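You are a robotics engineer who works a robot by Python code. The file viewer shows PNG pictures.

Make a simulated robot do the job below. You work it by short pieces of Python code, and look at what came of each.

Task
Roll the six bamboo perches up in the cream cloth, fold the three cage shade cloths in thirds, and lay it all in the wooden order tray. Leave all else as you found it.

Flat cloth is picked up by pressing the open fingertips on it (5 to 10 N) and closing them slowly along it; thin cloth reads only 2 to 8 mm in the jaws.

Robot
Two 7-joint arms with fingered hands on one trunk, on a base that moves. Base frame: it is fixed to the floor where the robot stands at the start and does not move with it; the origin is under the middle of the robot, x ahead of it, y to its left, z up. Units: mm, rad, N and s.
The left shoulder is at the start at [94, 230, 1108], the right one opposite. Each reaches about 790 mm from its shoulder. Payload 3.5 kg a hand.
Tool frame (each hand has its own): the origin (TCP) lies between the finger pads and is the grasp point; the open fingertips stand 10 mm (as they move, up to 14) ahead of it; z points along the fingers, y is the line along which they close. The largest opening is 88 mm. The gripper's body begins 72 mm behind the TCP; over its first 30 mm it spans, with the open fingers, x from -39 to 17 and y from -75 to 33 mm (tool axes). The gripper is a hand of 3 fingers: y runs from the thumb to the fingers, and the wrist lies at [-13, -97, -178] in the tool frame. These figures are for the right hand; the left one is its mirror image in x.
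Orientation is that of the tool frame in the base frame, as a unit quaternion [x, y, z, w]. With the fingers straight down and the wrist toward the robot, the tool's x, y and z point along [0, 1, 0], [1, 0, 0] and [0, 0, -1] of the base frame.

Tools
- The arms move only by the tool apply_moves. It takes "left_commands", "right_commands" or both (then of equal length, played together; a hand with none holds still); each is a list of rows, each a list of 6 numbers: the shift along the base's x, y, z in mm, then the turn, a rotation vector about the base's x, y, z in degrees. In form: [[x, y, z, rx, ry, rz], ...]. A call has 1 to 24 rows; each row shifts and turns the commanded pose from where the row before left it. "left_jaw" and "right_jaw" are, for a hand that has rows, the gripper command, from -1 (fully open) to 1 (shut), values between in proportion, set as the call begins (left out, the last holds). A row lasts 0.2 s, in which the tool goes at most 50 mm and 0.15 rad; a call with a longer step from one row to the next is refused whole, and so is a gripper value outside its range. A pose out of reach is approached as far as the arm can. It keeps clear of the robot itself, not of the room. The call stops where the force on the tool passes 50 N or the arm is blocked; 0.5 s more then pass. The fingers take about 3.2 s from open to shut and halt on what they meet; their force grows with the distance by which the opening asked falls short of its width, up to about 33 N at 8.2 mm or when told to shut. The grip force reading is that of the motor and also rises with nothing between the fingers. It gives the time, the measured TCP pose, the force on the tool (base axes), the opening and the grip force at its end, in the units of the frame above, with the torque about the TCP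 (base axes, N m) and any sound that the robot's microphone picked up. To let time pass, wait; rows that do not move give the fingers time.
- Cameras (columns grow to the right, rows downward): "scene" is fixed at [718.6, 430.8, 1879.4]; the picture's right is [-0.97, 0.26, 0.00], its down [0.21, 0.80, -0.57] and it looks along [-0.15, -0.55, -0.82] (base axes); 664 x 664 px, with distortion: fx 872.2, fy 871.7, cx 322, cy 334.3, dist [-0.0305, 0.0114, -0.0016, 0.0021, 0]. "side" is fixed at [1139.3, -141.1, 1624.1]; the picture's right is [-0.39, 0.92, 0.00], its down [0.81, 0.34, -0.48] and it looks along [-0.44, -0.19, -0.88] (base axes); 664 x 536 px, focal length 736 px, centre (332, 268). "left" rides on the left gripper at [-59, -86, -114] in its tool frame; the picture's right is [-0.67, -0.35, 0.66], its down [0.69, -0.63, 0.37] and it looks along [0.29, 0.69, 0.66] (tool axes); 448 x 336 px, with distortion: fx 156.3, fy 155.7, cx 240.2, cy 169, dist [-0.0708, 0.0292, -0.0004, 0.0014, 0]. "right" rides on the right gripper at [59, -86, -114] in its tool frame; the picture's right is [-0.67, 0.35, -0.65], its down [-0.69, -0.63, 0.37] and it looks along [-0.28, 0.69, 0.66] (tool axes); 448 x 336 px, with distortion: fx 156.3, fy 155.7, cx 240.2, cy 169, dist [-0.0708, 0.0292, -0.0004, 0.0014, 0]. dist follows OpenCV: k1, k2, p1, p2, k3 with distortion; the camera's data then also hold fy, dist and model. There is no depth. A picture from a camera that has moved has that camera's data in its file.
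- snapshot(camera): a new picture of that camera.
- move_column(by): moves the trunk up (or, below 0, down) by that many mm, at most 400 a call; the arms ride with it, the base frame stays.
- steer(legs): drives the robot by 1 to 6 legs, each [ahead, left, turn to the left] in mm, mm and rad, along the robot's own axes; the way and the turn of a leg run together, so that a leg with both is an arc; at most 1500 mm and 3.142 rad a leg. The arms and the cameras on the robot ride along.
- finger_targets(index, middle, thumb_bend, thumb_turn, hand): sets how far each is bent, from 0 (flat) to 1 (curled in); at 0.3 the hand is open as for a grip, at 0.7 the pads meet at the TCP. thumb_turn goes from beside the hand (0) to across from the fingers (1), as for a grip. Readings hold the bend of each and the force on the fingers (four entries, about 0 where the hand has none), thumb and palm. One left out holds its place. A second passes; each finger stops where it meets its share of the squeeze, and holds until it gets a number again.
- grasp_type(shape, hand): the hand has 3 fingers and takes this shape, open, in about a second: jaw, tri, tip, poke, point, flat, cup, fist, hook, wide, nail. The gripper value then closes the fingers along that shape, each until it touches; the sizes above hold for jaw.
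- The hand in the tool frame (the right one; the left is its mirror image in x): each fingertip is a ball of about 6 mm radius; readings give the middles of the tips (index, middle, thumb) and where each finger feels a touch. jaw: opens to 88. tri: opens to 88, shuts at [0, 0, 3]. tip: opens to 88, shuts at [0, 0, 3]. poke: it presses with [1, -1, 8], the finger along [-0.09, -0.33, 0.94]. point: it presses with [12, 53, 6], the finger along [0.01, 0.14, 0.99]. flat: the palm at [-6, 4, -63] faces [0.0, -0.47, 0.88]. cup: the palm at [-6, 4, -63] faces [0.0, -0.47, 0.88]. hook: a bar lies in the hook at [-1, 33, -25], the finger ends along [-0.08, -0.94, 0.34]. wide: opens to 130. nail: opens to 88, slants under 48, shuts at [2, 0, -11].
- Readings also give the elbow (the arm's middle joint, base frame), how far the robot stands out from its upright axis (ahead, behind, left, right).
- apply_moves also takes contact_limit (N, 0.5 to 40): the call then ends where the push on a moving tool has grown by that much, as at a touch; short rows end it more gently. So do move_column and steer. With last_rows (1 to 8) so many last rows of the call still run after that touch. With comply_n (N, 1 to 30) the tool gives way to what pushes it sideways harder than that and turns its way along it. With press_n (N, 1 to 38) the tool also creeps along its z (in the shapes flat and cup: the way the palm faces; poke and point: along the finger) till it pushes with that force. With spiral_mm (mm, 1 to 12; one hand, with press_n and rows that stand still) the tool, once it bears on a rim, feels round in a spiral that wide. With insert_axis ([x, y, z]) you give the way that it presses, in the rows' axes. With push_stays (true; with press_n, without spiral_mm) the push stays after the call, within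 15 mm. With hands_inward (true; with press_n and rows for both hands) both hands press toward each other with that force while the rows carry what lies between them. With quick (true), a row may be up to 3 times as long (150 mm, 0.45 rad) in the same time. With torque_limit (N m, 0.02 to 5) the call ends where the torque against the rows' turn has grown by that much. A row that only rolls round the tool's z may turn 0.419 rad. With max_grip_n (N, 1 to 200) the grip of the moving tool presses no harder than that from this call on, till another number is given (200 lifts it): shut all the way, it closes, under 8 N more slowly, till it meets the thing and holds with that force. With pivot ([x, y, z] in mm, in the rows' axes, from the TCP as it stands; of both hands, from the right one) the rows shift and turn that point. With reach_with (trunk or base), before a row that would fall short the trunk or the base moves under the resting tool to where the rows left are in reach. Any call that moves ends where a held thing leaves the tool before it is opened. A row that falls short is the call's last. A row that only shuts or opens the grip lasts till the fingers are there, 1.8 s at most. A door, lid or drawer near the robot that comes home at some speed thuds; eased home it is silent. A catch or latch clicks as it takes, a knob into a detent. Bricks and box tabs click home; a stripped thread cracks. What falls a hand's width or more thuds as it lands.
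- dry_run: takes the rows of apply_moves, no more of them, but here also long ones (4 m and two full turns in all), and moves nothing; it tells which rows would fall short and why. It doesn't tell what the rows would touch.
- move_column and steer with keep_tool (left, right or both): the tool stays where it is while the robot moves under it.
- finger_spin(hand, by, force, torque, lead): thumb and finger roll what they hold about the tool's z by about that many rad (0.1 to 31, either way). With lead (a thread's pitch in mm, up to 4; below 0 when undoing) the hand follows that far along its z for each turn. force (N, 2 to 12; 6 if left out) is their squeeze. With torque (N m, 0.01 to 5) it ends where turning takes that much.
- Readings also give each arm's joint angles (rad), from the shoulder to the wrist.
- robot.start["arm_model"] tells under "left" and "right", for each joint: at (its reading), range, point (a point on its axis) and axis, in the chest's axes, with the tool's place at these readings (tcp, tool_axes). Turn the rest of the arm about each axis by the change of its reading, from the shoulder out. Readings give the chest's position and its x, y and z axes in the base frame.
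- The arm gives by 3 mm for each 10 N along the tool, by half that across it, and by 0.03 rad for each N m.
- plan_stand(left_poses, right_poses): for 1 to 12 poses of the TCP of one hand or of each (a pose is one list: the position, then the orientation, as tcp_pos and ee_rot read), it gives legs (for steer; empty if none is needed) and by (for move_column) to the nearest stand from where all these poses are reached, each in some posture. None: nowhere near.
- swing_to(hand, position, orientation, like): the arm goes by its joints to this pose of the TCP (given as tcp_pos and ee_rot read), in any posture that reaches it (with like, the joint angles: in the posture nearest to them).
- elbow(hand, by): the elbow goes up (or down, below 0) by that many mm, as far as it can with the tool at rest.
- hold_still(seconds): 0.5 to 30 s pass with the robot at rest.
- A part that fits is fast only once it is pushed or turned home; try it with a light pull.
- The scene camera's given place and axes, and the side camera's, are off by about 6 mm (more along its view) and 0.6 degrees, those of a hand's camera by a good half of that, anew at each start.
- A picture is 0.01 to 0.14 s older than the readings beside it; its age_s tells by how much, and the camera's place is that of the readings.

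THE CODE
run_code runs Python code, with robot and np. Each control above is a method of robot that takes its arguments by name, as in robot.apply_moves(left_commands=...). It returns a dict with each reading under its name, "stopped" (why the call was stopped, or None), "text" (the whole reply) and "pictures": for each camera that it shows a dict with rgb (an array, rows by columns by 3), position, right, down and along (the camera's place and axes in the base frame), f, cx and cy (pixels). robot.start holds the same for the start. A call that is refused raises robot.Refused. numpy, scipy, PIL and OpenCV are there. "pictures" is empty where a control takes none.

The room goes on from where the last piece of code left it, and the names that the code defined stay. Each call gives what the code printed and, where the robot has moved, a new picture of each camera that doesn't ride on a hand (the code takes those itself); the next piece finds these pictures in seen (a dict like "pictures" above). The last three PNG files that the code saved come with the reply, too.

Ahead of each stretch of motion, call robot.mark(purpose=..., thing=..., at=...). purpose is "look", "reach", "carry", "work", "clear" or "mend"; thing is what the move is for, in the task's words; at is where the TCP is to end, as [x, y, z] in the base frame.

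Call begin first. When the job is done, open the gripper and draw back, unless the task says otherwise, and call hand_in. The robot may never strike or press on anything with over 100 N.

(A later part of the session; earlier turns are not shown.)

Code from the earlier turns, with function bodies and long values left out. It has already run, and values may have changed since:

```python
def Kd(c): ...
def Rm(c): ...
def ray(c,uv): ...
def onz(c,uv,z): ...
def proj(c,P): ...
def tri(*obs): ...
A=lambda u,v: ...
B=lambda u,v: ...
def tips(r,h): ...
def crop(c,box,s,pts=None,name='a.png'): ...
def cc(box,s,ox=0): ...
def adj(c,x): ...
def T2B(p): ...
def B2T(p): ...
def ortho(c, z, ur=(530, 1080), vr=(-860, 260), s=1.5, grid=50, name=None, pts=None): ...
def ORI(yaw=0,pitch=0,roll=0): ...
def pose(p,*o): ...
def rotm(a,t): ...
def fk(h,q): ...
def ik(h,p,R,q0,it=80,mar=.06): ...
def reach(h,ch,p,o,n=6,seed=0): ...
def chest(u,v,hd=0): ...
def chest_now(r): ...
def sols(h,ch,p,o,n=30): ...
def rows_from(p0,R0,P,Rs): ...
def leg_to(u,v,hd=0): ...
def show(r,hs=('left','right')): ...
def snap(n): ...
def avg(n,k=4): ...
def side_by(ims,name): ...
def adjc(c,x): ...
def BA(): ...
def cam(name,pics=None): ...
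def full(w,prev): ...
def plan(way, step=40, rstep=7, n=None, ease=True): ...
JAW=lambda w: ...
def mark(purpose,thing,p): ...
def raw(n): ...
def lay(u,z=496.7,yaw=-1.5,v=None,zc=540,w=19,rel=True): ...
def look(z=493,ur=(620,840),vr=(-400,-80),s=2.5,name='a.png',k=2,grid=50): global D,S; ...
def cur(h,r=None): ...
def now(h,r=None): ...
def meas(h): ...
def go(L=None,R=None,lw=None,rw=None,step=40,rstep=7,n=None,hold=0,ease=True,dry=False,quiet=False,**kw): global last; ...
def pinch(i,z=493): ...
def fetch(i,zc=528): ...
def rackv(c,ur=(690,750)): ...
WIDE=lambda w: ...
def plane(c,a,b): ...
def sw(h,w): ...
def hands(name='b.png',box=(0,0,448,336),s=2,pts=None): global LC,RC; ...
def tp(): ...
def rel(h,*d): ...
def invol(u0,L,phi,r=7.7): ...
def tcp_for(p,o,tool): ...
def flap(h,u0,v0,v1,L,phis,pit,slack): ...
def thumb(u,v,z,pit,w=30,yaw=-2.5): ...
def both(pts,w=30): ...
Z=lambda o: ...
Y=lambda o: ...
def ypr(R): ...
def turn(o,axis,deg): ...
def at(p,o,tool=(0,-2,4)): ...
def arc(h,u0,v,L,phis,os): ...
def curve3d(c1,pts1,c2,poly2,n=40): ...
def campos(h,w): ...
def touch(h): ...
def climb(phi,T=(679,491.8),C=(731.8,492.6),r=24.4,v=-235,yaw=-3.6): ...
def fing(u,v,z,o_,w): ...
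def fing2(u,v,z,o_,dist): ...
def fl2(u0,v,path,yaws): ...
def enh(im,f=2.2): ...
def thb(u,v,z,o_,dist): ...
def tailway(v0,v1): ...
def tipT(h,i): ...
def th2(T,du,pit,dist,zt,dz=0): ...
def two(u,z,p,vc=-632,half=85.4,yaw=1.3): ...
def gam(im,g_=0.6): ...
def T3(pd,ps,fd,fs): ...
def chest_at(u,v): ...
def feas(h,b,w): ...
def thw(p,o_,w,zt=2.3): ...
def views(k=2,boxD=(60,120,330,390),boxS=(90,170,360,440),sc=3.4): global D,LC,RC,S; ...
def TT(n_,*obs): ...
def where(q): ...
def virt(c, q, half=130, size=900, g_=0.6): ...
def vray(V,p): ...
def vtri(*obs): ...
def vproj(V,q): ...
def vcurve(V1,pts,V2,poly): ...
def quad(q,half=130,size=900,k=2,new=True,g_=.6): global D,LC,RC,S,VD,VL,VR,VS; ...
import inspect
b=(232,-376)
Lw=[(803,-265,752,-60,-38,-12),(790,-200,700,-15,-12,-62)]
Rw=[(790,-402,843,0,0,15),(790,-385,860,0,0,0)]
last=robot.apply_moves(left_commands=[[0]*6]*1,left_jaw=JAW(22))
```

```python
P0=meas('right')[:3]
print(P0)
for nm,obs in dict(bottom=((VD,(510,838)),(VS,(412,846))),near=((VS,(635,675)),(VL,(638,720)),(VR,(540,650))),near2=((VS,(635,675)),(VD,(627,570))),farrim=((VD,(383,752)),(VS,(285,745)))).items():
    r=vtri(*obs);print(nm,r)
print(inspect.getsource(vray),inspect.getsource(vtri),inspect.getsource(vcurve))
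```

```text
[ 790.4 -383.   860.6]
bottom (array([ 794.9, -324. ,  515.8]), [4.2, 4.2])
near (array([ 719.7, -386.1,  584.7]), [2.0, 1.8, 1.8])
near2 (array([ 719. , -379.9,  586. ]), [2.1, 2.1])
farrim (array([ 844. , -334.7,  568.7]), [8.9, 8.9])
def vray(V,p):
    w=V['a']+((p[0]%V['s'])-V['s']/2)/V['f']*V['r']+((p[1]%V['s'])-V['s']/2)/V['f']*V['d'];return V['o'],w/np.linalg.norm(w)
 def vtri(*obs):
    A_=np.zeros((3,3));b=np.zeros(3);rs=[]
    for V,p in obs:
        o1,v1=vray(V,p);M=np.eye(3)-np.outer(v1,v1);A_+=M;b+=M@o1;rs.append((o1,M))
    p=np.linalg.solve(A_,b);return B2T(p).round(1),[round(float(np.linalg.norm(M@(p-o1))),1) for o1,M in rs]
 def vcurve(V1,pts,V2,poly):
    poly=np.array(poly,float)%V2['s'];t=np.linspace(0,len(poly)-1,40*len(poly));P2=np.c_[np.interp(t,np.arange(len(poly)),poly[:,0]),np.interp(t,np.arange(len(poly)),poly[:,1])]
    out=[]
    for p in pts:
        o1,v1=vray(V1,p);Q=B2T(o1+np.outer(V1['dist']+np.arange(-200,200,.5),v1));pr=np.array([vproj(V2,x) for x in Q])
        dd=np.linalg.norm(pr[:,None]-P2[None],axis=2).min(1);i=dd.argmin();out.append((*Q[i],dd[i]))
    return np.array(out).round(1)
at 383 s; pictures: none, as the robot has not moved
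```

```python
for nm,px in dict(C1=(331,482),C2=(383,468),C1rim=(410,508)).items():
    o,v=vray(VD,px)
    for z in(700,680,660,640,620,600,580):
        p=B2T(o+v*(z-o[2])/v[2]);print(nm,p.round(0),'dist',np.linalg.norm(p-P0).round(0),'VS',np.round(vproj(VS,p)),'VL',np.round(vproj(VL,p)),'VR',np.round(vproj(VR,p)))
V=virt(avg('side',4),(815,-440,660),70,900,.6);V['im'].save('a.png') if hasattr(V['im'],'save') else side_by([V['im']],'a.png')
```

```text
C1 [ 845. -381.  700.] dist 170.0 VS [320. 413.] VL [323. 417.] VR [368. 346.]
C1 [ 839. -396.  680.] dist 188.0 VS [347. 424.] VL [354. 456.] VR [412. 361.]
C1 [ 834. -411.  660.] dist 207.0 VS [373. 434.] VL [382. 491.] VR [450. 374.]
C1 [ 828. -426.  640.] dist 228.0 VS [398. 445.] VL [407. 523.] VR [485. 386.]
C1 [ 823. -442.  620.] dist 250.0 VS [423. 455.] VL [429. 552.] VR [516. 397.]
C1 [ 817. -457.  600.] dist 272.0 VS [447. 465.] VL [450. 578.] VR [544. 407.]
C1 [ 812. -472.  580.] dist 295.0 VS [471. 474.] VL [469. 602.] VR [569. 415.]
C2 [ 825. -379.  700.] dist 164.0 VS [370. 427.] VL [371. 422.] VR [393. 387.]
C2 [ 819. -394.  680.] dist 183.0 VS [398. 438.] VL [401. 462.] VR [437. 401.]
C2 [ 813. -410.  660.] dist 204.0 VS [424. 448.] VL [427. 497.] VR [475. 413.]
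C2 [ 807. -425.  640.] dist 225.0 VS [450. 459.] VL [451. 530.] VR [510. 424.]
C2 [ 801. -440.  620.] dist 248.0 VS [475. 469.] VL [473. 559.] VR [540. 434.]
C2 [ 795. -455.  600.] dist 271.0 VS [500. 479.] VL [493. 585.] VR [568. 442.]
C2 [ 789. -471.  580.] dist 294.0 VS [523. 488.] VL [511. 609.] VR [593. 450.]
C1rim [ 823. -358.  700.] dist 166.0 VS [358. 468.] VL [352. 438.] VR [347. 420.]
C1rim [ 817. -373.  680.] dist 183.0 VS [386. 479.] VL [385. 480.] VR [393. 433.]
C1rim [ 811. -387.  660.] dist 202.0 VS [412. 490.] VL [414. 517.] VR [434. 444.]
C1rim [ 805. -402.  640.] dist 222.0 VS [438. 501.] VL [440. 551.] VR [470. 454.]
C1rim [ 799. -417.  620.] dist 243.0 VS [464. 512.] VL [463. 581.] VR [502. 463.]
C1rim [ 793. -432.  600.] dist 265.0 VS [488. 522.] VL [485. 608.] VR [532. 471.]
C1rim [ 787. -446.  580.] dist 288.0 VS [512. 532.] VL [504. 633.] VR [558. 478.]
at 383 s; pictures: a.png
```

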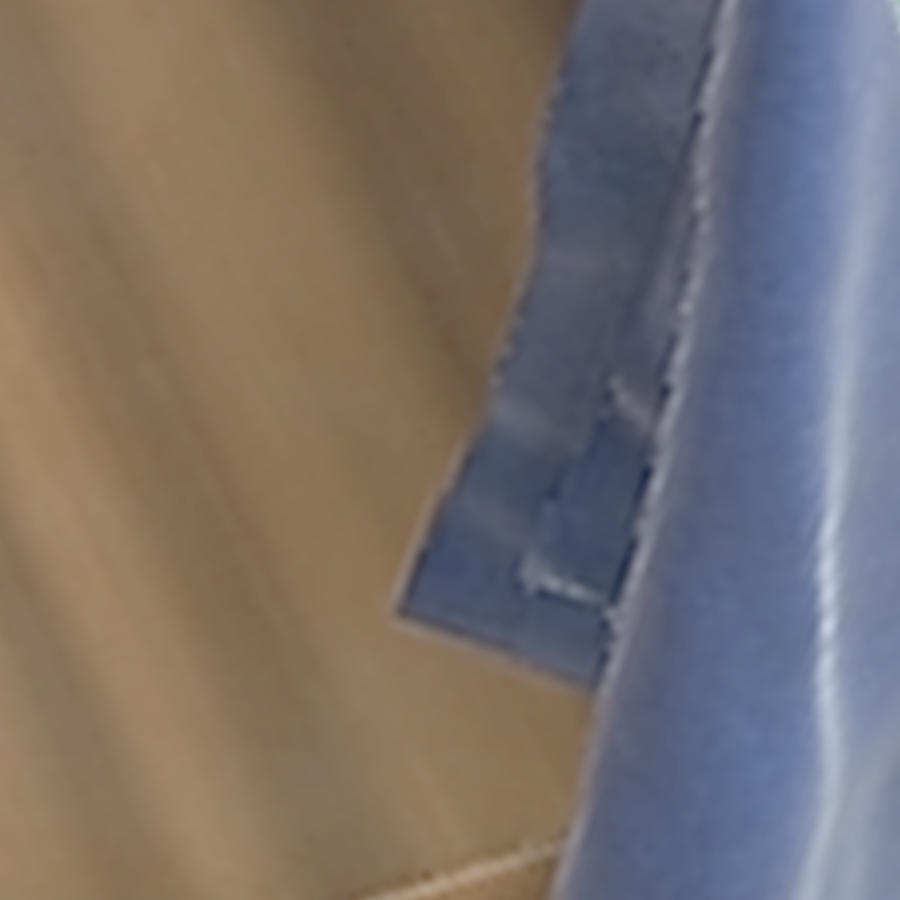

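```python
Rw=[(790,-390,862,70,0,-42)]
Lw=[(780,-215,640,0,0,-80)]
print(feas('right',b,Rw[-1]),sw('right',Rw[-1]),feas('left',b,Lw[-1]),sw('left',Lw[-1]))
go(L=Lw,R=Rw,n=20,dry=True)
```

```text
(np.float64(0.29), [1.6, 0.44, -0.46, 2.22, 1.62, -2.54, 0.83]) (array([ 654., -444., 1003.]), 305) (np.float64(0.57), [0.37, 0.76, -0.08, 1.94, 2.01, -0.63, 0.46]) (array([683., -37., 658.]), 376)
20 every row is in reach
left fingertips at the last pose, as now bent (base frame): [[644.0, -519.0, 645.0], [645.0, -516.0, 631.0], [612.0, -503.0, 640.0]]
right fingertips at the last pose, as now bent (base frame): [[571.0, -669.0, 859.0], [574.0, -678.0, 866.0], [567.0, -678.0, 860.0]]
at 383 s; pictures: scene, side
```

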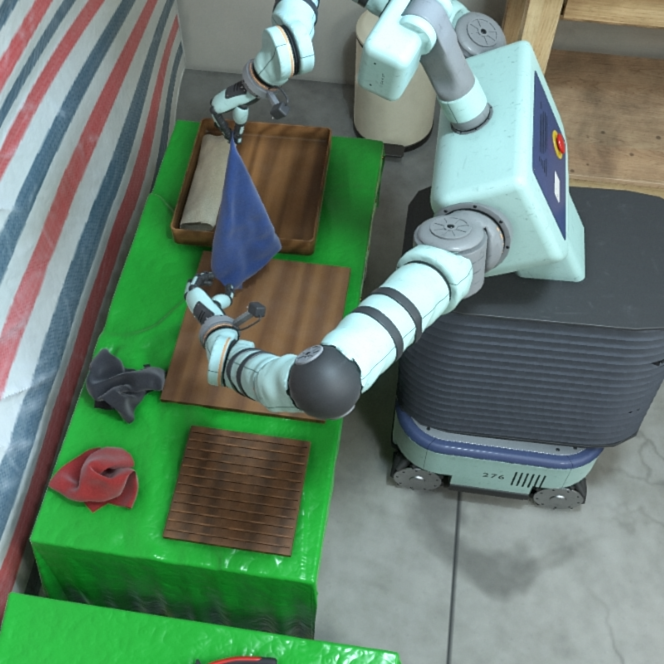

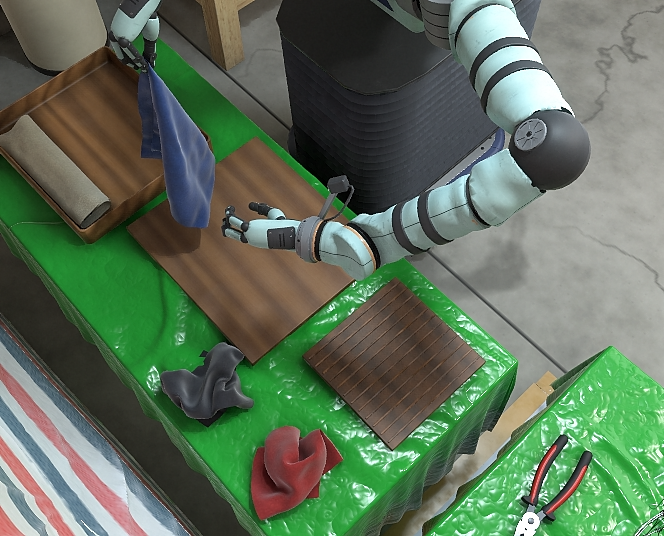

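```python
Rw=[(795,-385,862,92,0,-42)]
Lw=[(780,-215,640,0,0,-80)]
print(feas('right',b,Rw[-1]),sw('right',Rw[-1]))
mark('reach','blue shade cloth second corner',Lw[-1])
go(L=Lw,R=Rw,n=22)
print(last['right_joint angles'],last['left_joint angles'])
quad((795,-375,690),180,k=1)
```

```text
(np.float64(0.33), [1.6, 0.72, -0.48, 2.18, 1.62, -1.84, 0.2]) (array([ 689., -486., 1003.]), 315)
L T [ 780.6 -214.9  640.6] ypr [  0.1  -0.2 -80.4] F [ 3.  -3.7 -2.2] w 23.2 g 0.1 ff [0.0, 0.0, 0.0, 0.0, 0.1, 0.0]
R T [ 794.8 -383.6  863.1] ypr [ 92.    0.1 -42. ] F [-1.1  3.5  1.5] w 0.0 g 8.1 ff [0.0, 0.0, 0.1, 0.0, 0.0, 0.1]
t 387.7
[1.836, 0.979, -0.798, 2.194, 1.573, -1.449, 0.202] [1.618, 1.438, -1.99, 1.977, 1.201, 0.894, 1.03]
at 389 s; pictures: scene, side, a.png, b.png
```

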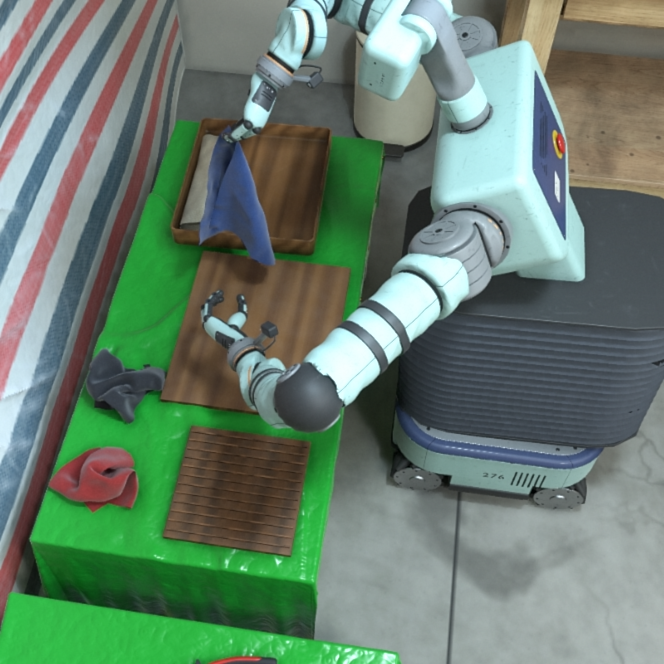

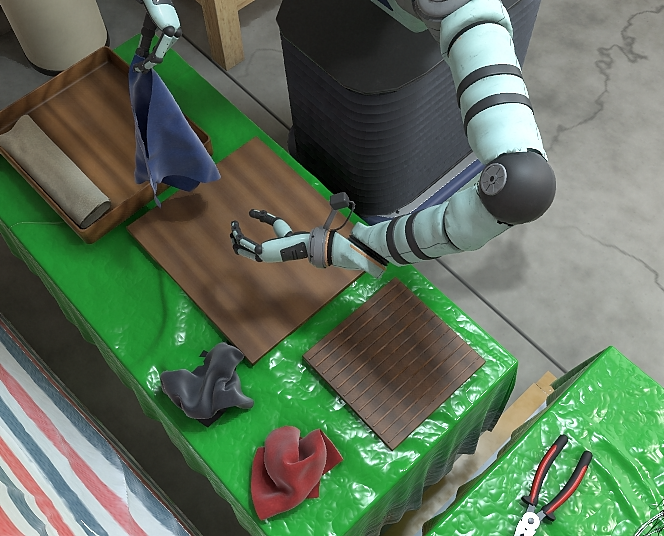

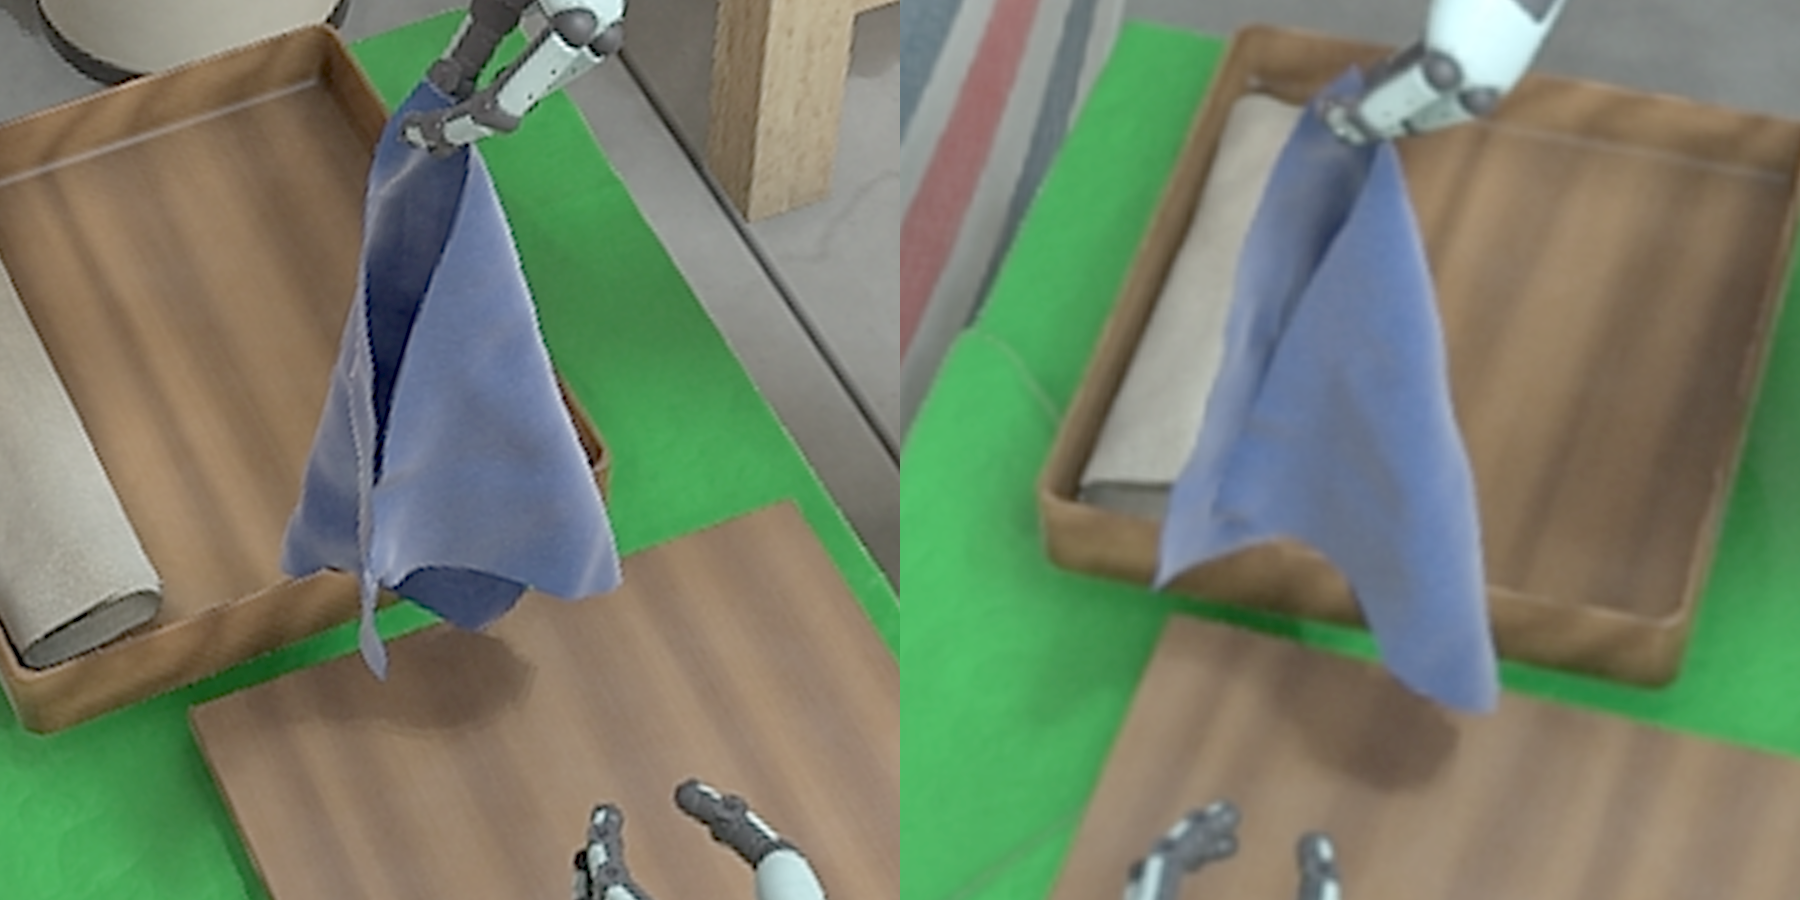

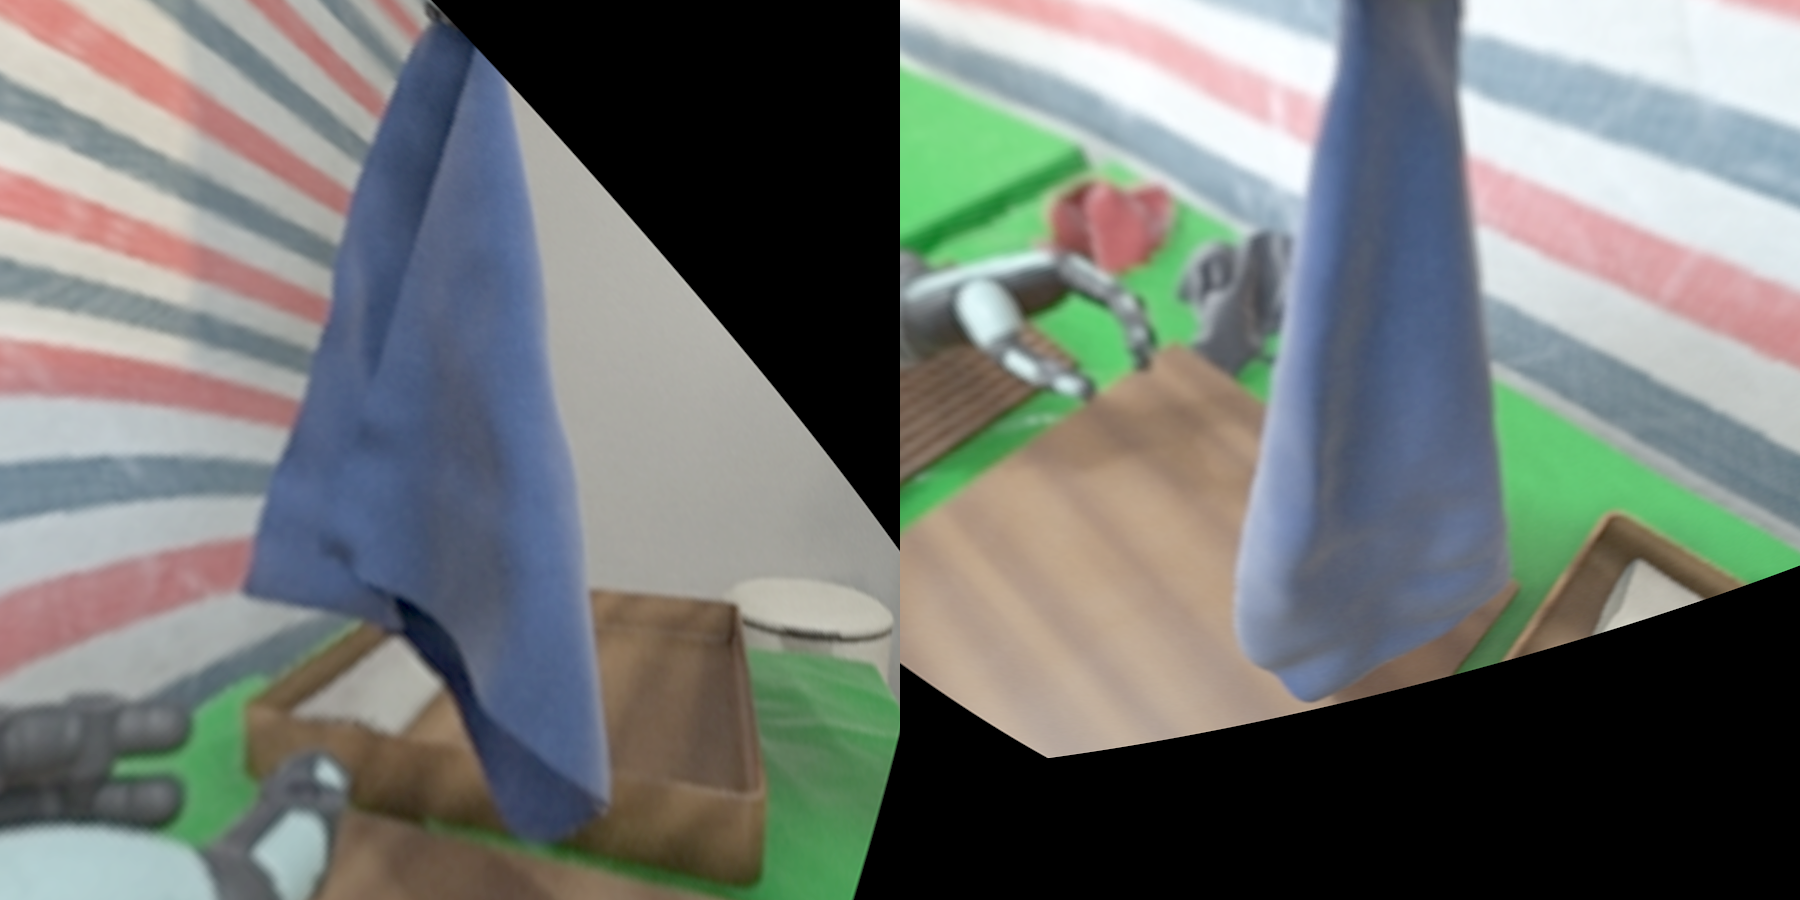

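```python
import time
time.sleep(3)
quad((830,-335,620),90,k=2)
```

```text
at 389 s; pictures: a.png, b.png
```

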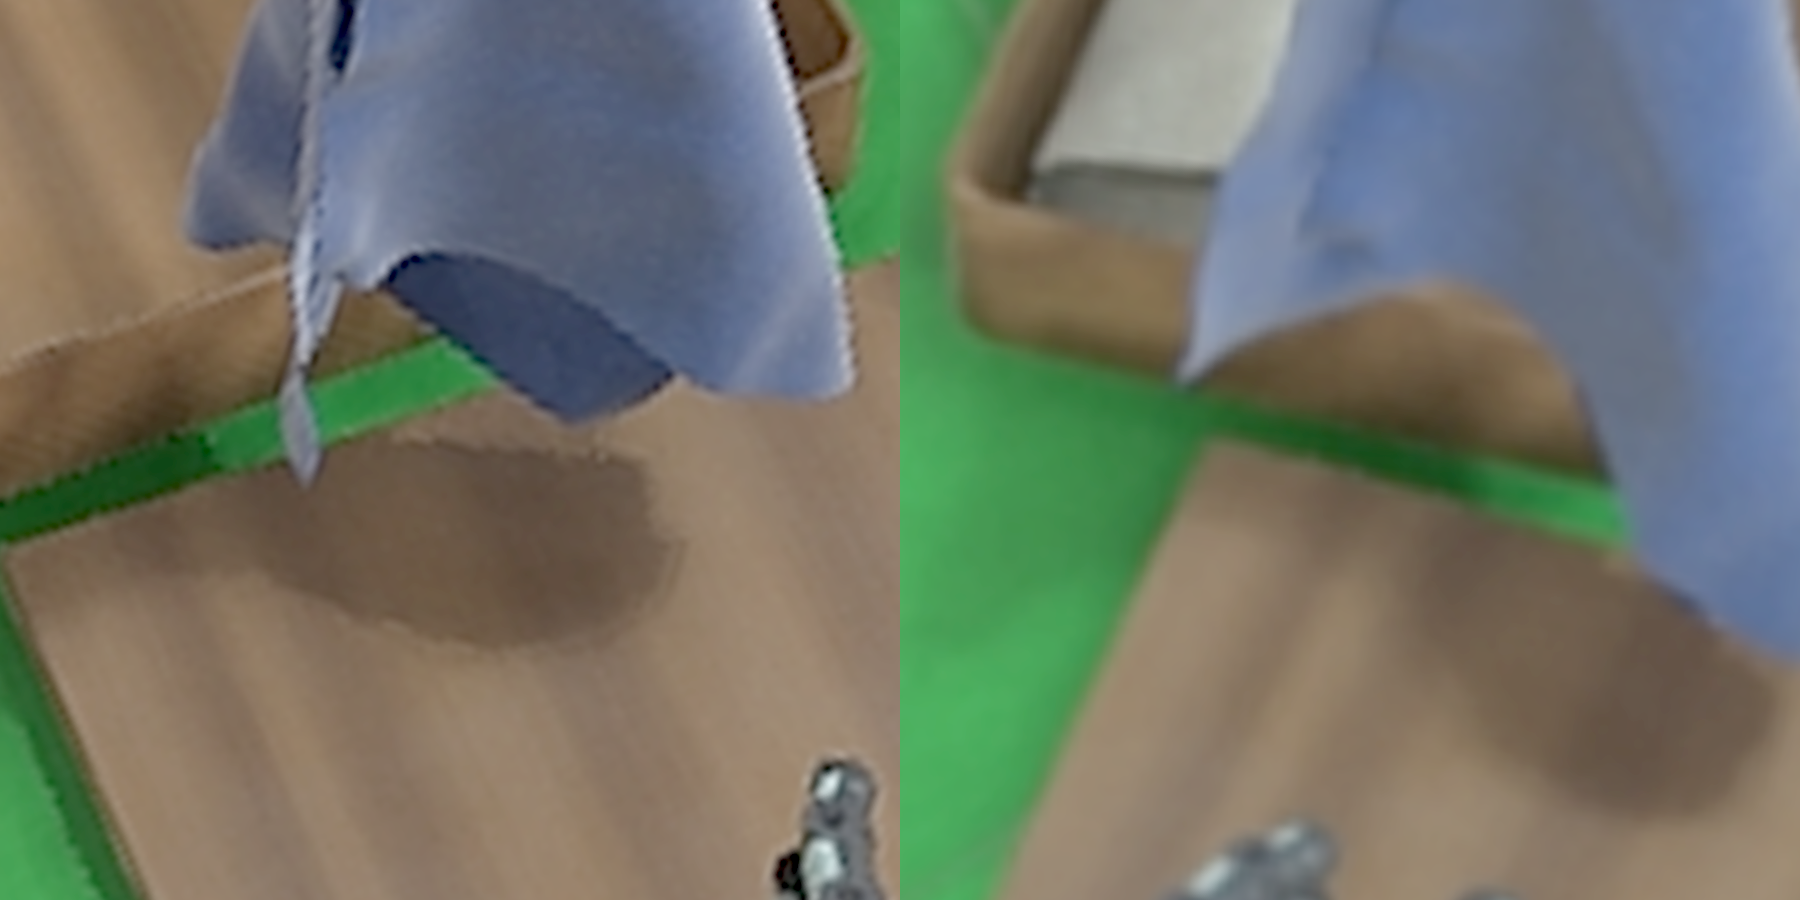

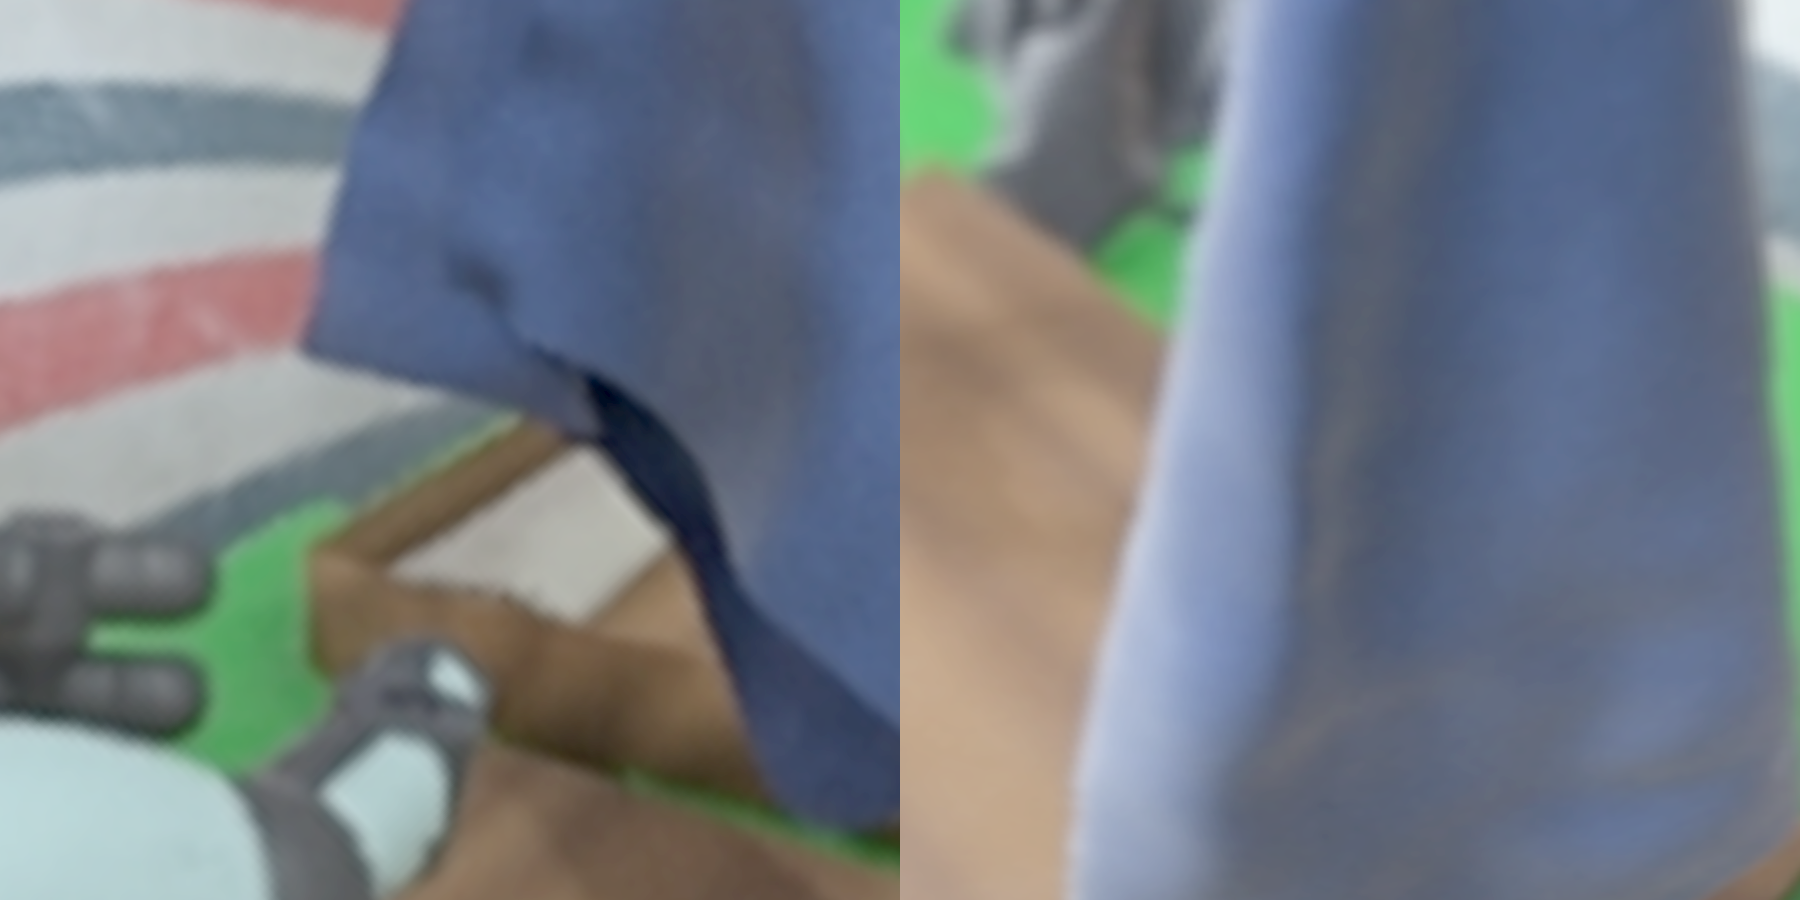

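```python
P0=meas('right')[:3]
C1=vtri((VD,(306,487)),(VS,(280,385)),(VL,(304,352)));print('C1',C1,np.linalg.norm(C1[0]-P0))
C2=vtri((VD,(340,275)),(VS,(400,238)),(VL,(448,275)));print('C2',C2,np.linalg.norm(C2[0]-P0))
print('edge up',vcurve(VL,[(318,280),(335,200),(360,120),(385,60),(405,5)],VS,[(280,385),(295,330),(305,250),(322,180),(365,120),(385,50),(400,0)]))
print('rim',vcurve(VL,[(360,367),(420,383),(480,400),(520,412)],VS,[(280,385),(330,360),(400,325),(460,305),(520,285)]))
print('rim D',vcurve(VL,[(360,367),(420,383),(480,400),(520,412)],VD,[(306,487),(320,440),(305,380),(330,330),(340,290),(320,250)]))
print('bottom',vtri((VD,(578,421)),(VL,(830,832))))
```

```text
C1 (array([ 862.8, -328.2,  635.9]), [1.3, 0.8, 2.1]) 243.52431327154568
C2 (array([ 845.7, -360. ,  650.8]), [3.5, 3.2, 1.9]) 219.57584956176134
edge up [[ 862.2 -336.   650.6    0.3]
 [ 861.8 -342.1  666.     0.3]
 [ 858.4 -346.7  681.8    0.8]
 [ 853.1 -348.2  693.6    0.2]
 [ 851.1 -352.6  703.8    0.9]]
rim [[ 856.3 -341.8  631.5    0.9]
 [ 850.7 -356.4  625.     0.6]
 [ 844.  -370.9  618.2    0.4]
 [ 839.1 -380.9  613.4    0.6]]
rim D [[ 855.7 -341.   631.8    0.6]
 [ 851.8 -358.   624.4    0.3]
 [ 843.5 -370.1  618.5    0.3]
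 [ 837.9 -378.8  614.2    0.4]]
bottom (array([ 767.6, -408.8,  506.5]), [2.9, 2.9])
at 389 s; pictures: none, as the robot has not moved
```

```python
c=C1[0];up=np.array([-.11,-.38,.92]);rim=np.array([-.38,-.85,-.36])
g=c+18*up+14*rim;o_=(-23,3,-69)
zt=B2T(ORI(*o_).apply([0,0,1])*1000)/1000;print(g,zt)
pre=g-50*zt
Lw=[(*(g-95*zt+np.array([-25,0,-8])),-14,2,-73),(*pre,*o_),(*g,*o_)]
print(Lw,feas('left',b,Lw[-1]))
mark('reach','blue shade cloth second corner',Lw[-1])
go(L=Lw,n=14)
quad(g,60,k=1)
```

```text
[ 855.5 -346.9  647.4] [-0.4 -0.9 -0.4]
[(np.float64(866.7941314886922), np.float64(-265.99649026871856), np.float64(673.4182977789105), -14, 2, -73), (np.float64(874.6021744677327), np.float64(-304.33815277300977), np.float64(665.3138409362688), -23, 3, -69), (np.float64(855.4999999999999), np.float64(-346.93999999999994), np.float64(647.4200000000001), -23, 3, -69)] (np.float64(0.85), [1.02, 0.68, -0.44, 1.52, 2.01, -0.97, 0.61])
L T [ 856.9 -346.5  648.1] ypr [-22.9   3.2 -69.2] F [ 3.  -0.4 -2.5] w 23.2 g 0.1 ff [0.1, 0.0, 0.0, 0.1, 0.0, 0.0]
t 392.0
at 392 s; pictures: scene, side, a.png, b.png
```

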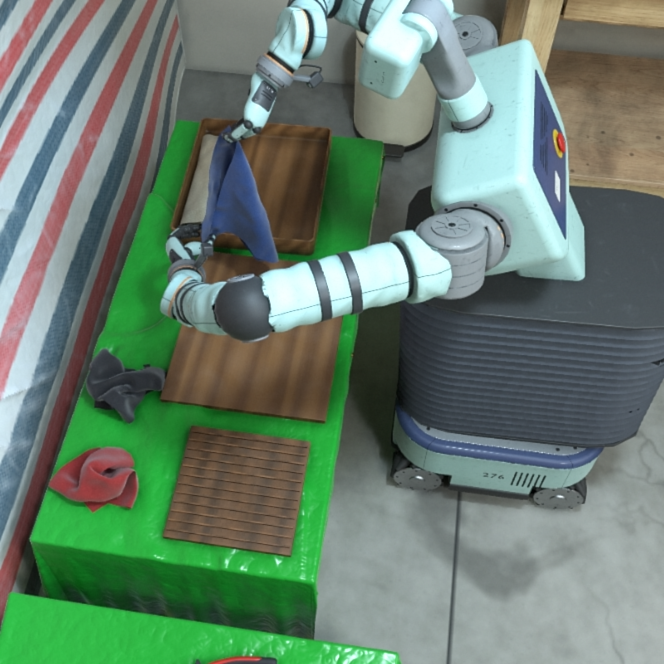

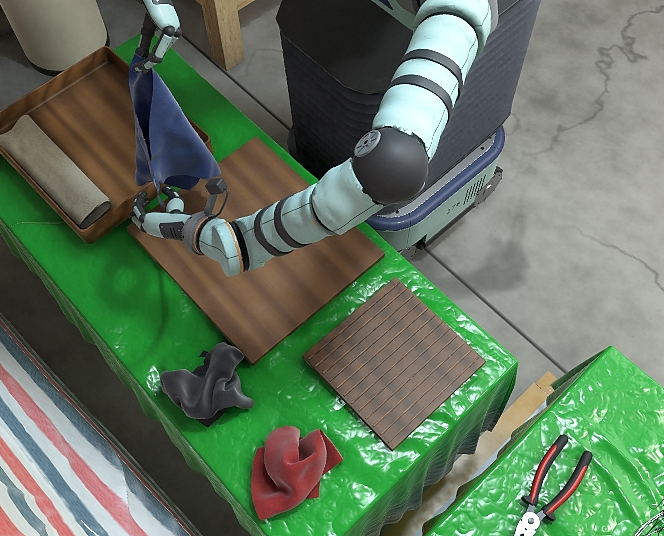

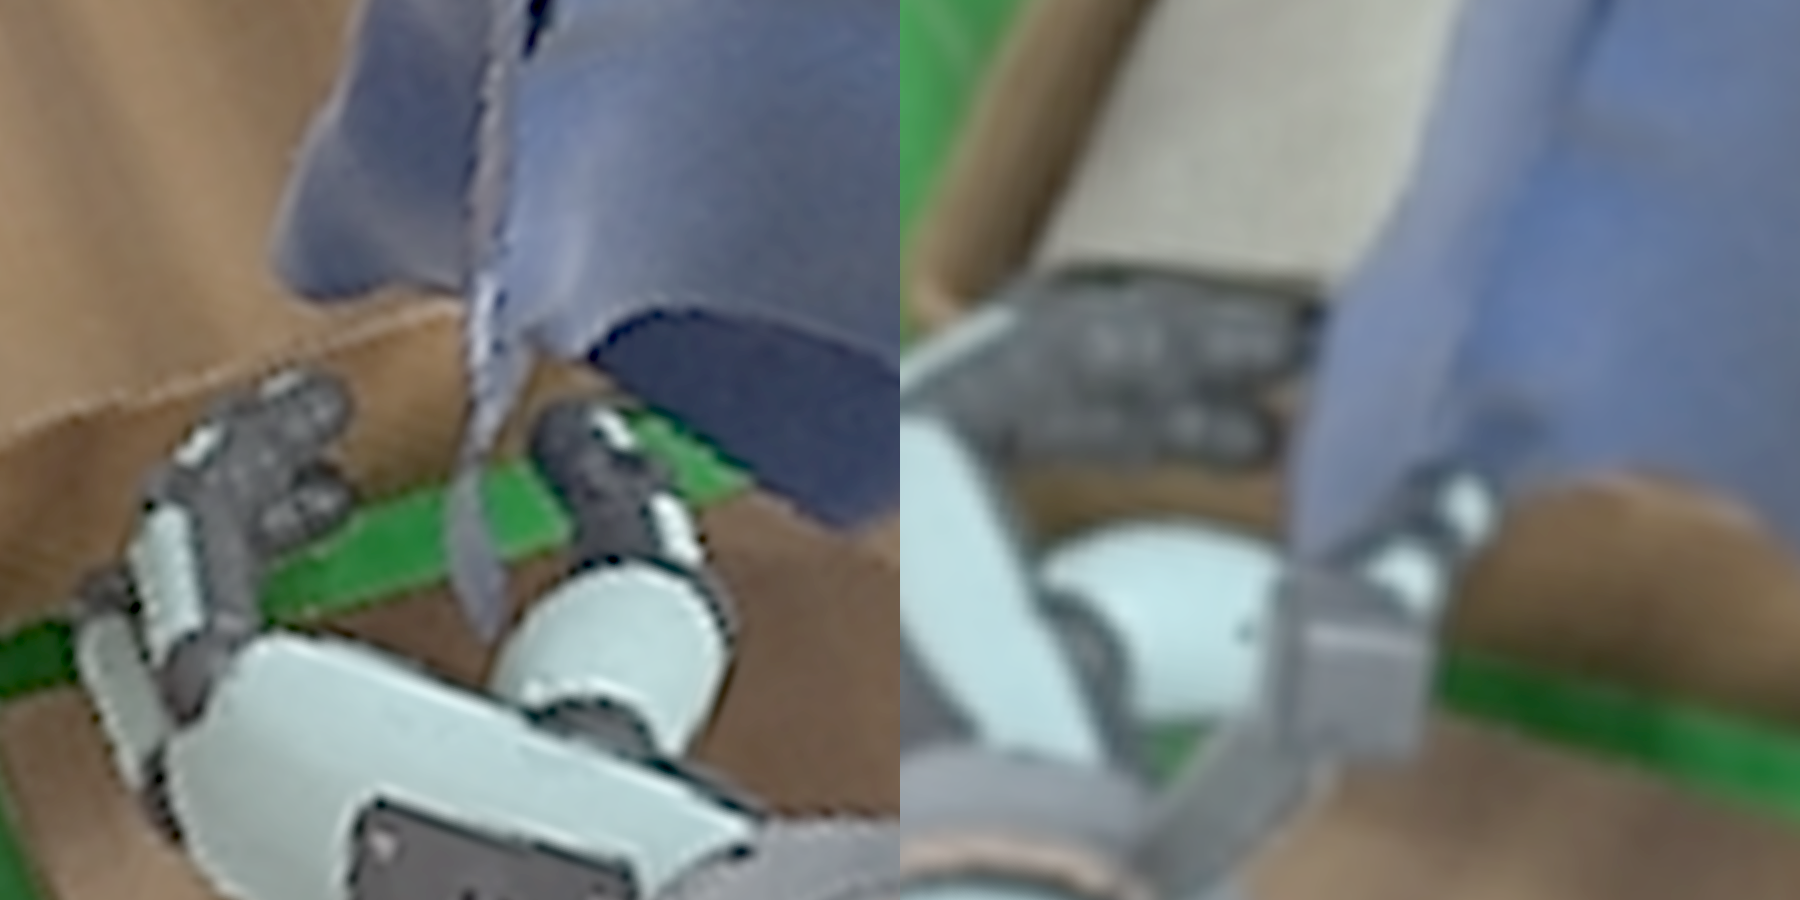

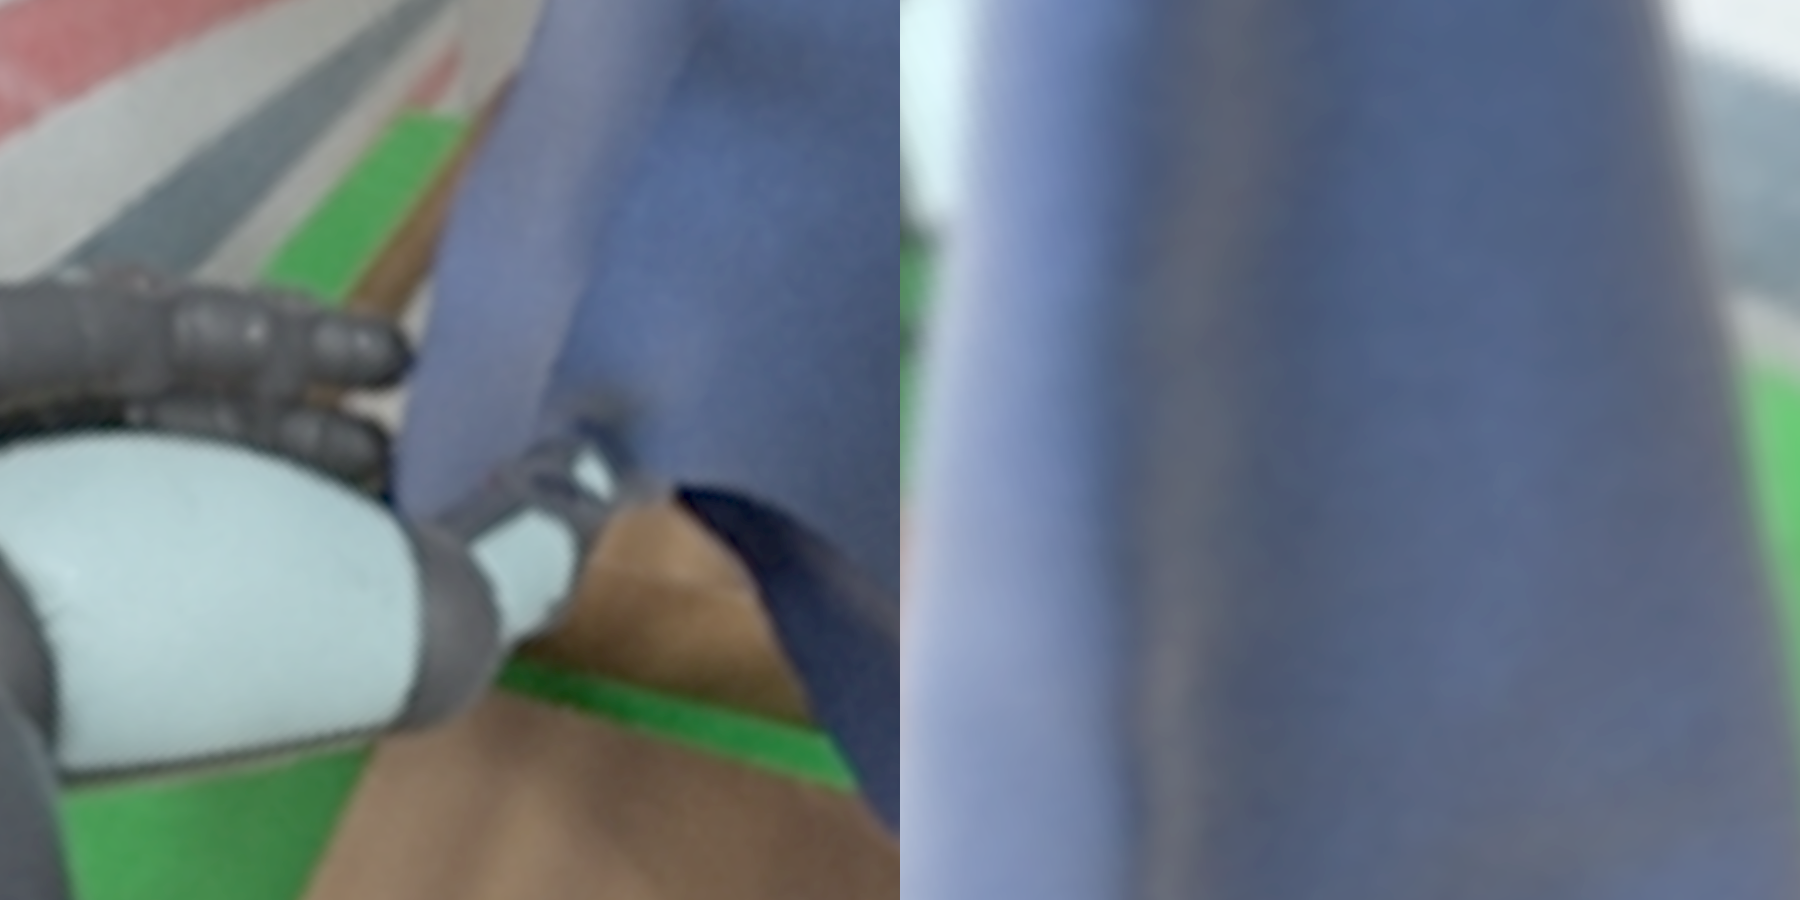

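```python
last=robot.apply_moves(left_commands=[[0]*6]*2,left_jaw=1,max_grip_n=8)
show(last)
for p in[(900,-398,745),(731,-398,585)]:
    for o_ in[(120,0,-65),(140,0,-70),(160,0,-75),(180,0,-80),(140,-20,-70)]:
        w=(*p,*o_);print(w,feas('right',b,w),sw('right',w))
for w in[(817,-398,500,90,-22,0),(817,-398,500,90,-30,15),(770,-398,570,105,-10,-35)]:print(w,feas('right',b,w),sw('right',w))
for w in[(900,-172,745,0,0,-10),(731,-172,585,0,-20,0),(817,-172,500,0,30,0)]:print(w,feas('left',b,w),sw('left',w))
quad(meas('left')[:3],60,k=1)
```

```text
L T [ 857.1 -346.8  648.2] ypr [-22.9   3.2 -69.2] F [ 2.9 -0.6 -2.6] w 0.0 g 7.8 ff [0.0, 0.0, 0.0, 0.0, 0.0, 0.0]
R T [ 794.9 -384.   862.9] ypr [ 92.    0.1 -42. ] F [0.1 1.  1. ] w 0.0 g 8.1 ff [0.1, 0.1, 0.1, 0.0, 0.0, 0.0]
t 394.0
(900, -398, 745, 120, 0, -65) (np.float64(0.74), [1.1, 0.41, -0.13, 1.77, 1.62, -1.4, -1.43]) (array([ 814., -560.,  832.]), 411)
(900, -398, 745, 140, 0, -70) (np.float64(0.63), [1.24, 0.64, -0.34, 1.5, 2.23, -1.36, -1.93]) (array([ 870., -585.,  818.]), 466)
(900, -398, 745, 160, 0, -75) (np.float64(0.25), [1.39, 0.51, -0.27, 1.08, 2.61, -1.93, -2.07]) (array([ 933., -590.,  804.]), 531)
(900, -398, 745, 180, 0, -80) None (array([ 997., -571.,  789.]), 597)
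(900, -398, 745, 140, -20, -70) (np.float64(0.47), [1.19, 0.51, -0.21, 1.37, 2.39, -1.45, -1.83]) (array([ 884., -597.,  781.]), 488)
(731, -398, 585, 120, 0, -65) (np.float64(0.38), [0.64, 0.77, -0.65, 2.14, 1.21, -0.59, -1.57]) (array([ 645., -560.,  672.]), 331)
(731, -398, 585, 140, 0, -70) (np.float64(0.59), [0.64, 0.64, -0.44, 1.93, 1.97, -1.07, -2.21]) (array([ 701., -585.,  658.]), 379)
(731, -398, 585, 160, 0, -75) (np.float64(0.52), [0.75, 0.49, -0.32, 1.65, 2.35, -1.68, -2.29]) (array([ 764., -590.,  644.]), 438)
(731, -398, 585, 180, 0, -80) (np.float64(0.15), [0.95, 0.39, -0.31, 1.3, 2.71, -2.26, -2.21]) (array([ 828., -571.,  629.]), 499)
(731, -398, 585, 140, -20, -70) (np.float64(0.61), [0.59, 0.47, -0.3, 1.76, 2.25, -1.29, -2.14]) (array([ 715., -597.,  621.]), 414)
(817, -398, 500, 90, -22, 0) (np.float64(0.84), [1.0, 0.44, -0.44, 1.29, 1.9, -1.33, -0.9]) (array([ 830., -555.,  629.]), 502)
(817, -398, 500, 90, -30, 15) (np.float64(0.63), [1.14, 0.35, -0.37, 0.87, 2.23, -1.67, -0.94]) (array([ 876., -566.,  597.]), 556)
(770, -398, 570, 105, -10, -35) (np.float64(0.54), [0.81, 0.64, -0.55, 1.98, 1.35, -1.04, -0.88]) (array([ 713., -540.,  704.]), 367)
(900, -172, 745, 0, 0, -10) (np.float64(0.64), [1.23, 0.96, -0.31, 1.88, 1.47, -1.89, 1.43]) (array([ 803., -128.,  918.]), 387)
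(731, -172, 585, 0, -20, 0) (np.float64(0.07), [0.18, -0.15, 0.02, 2.45, 0.29, -1.31, 0.26]) (array([ 579., -159.,  719.]), 247)
(817, -172, 500, 0, 30, 0) (np.float64(0.93), [1.3, 0.99, -1.06, 1.59, 1.52, -1.51, 1.35]) (array([ 822., -159.,  703.]), 453)
at 395 s; pictures: scene, side, a.png, b.png
```

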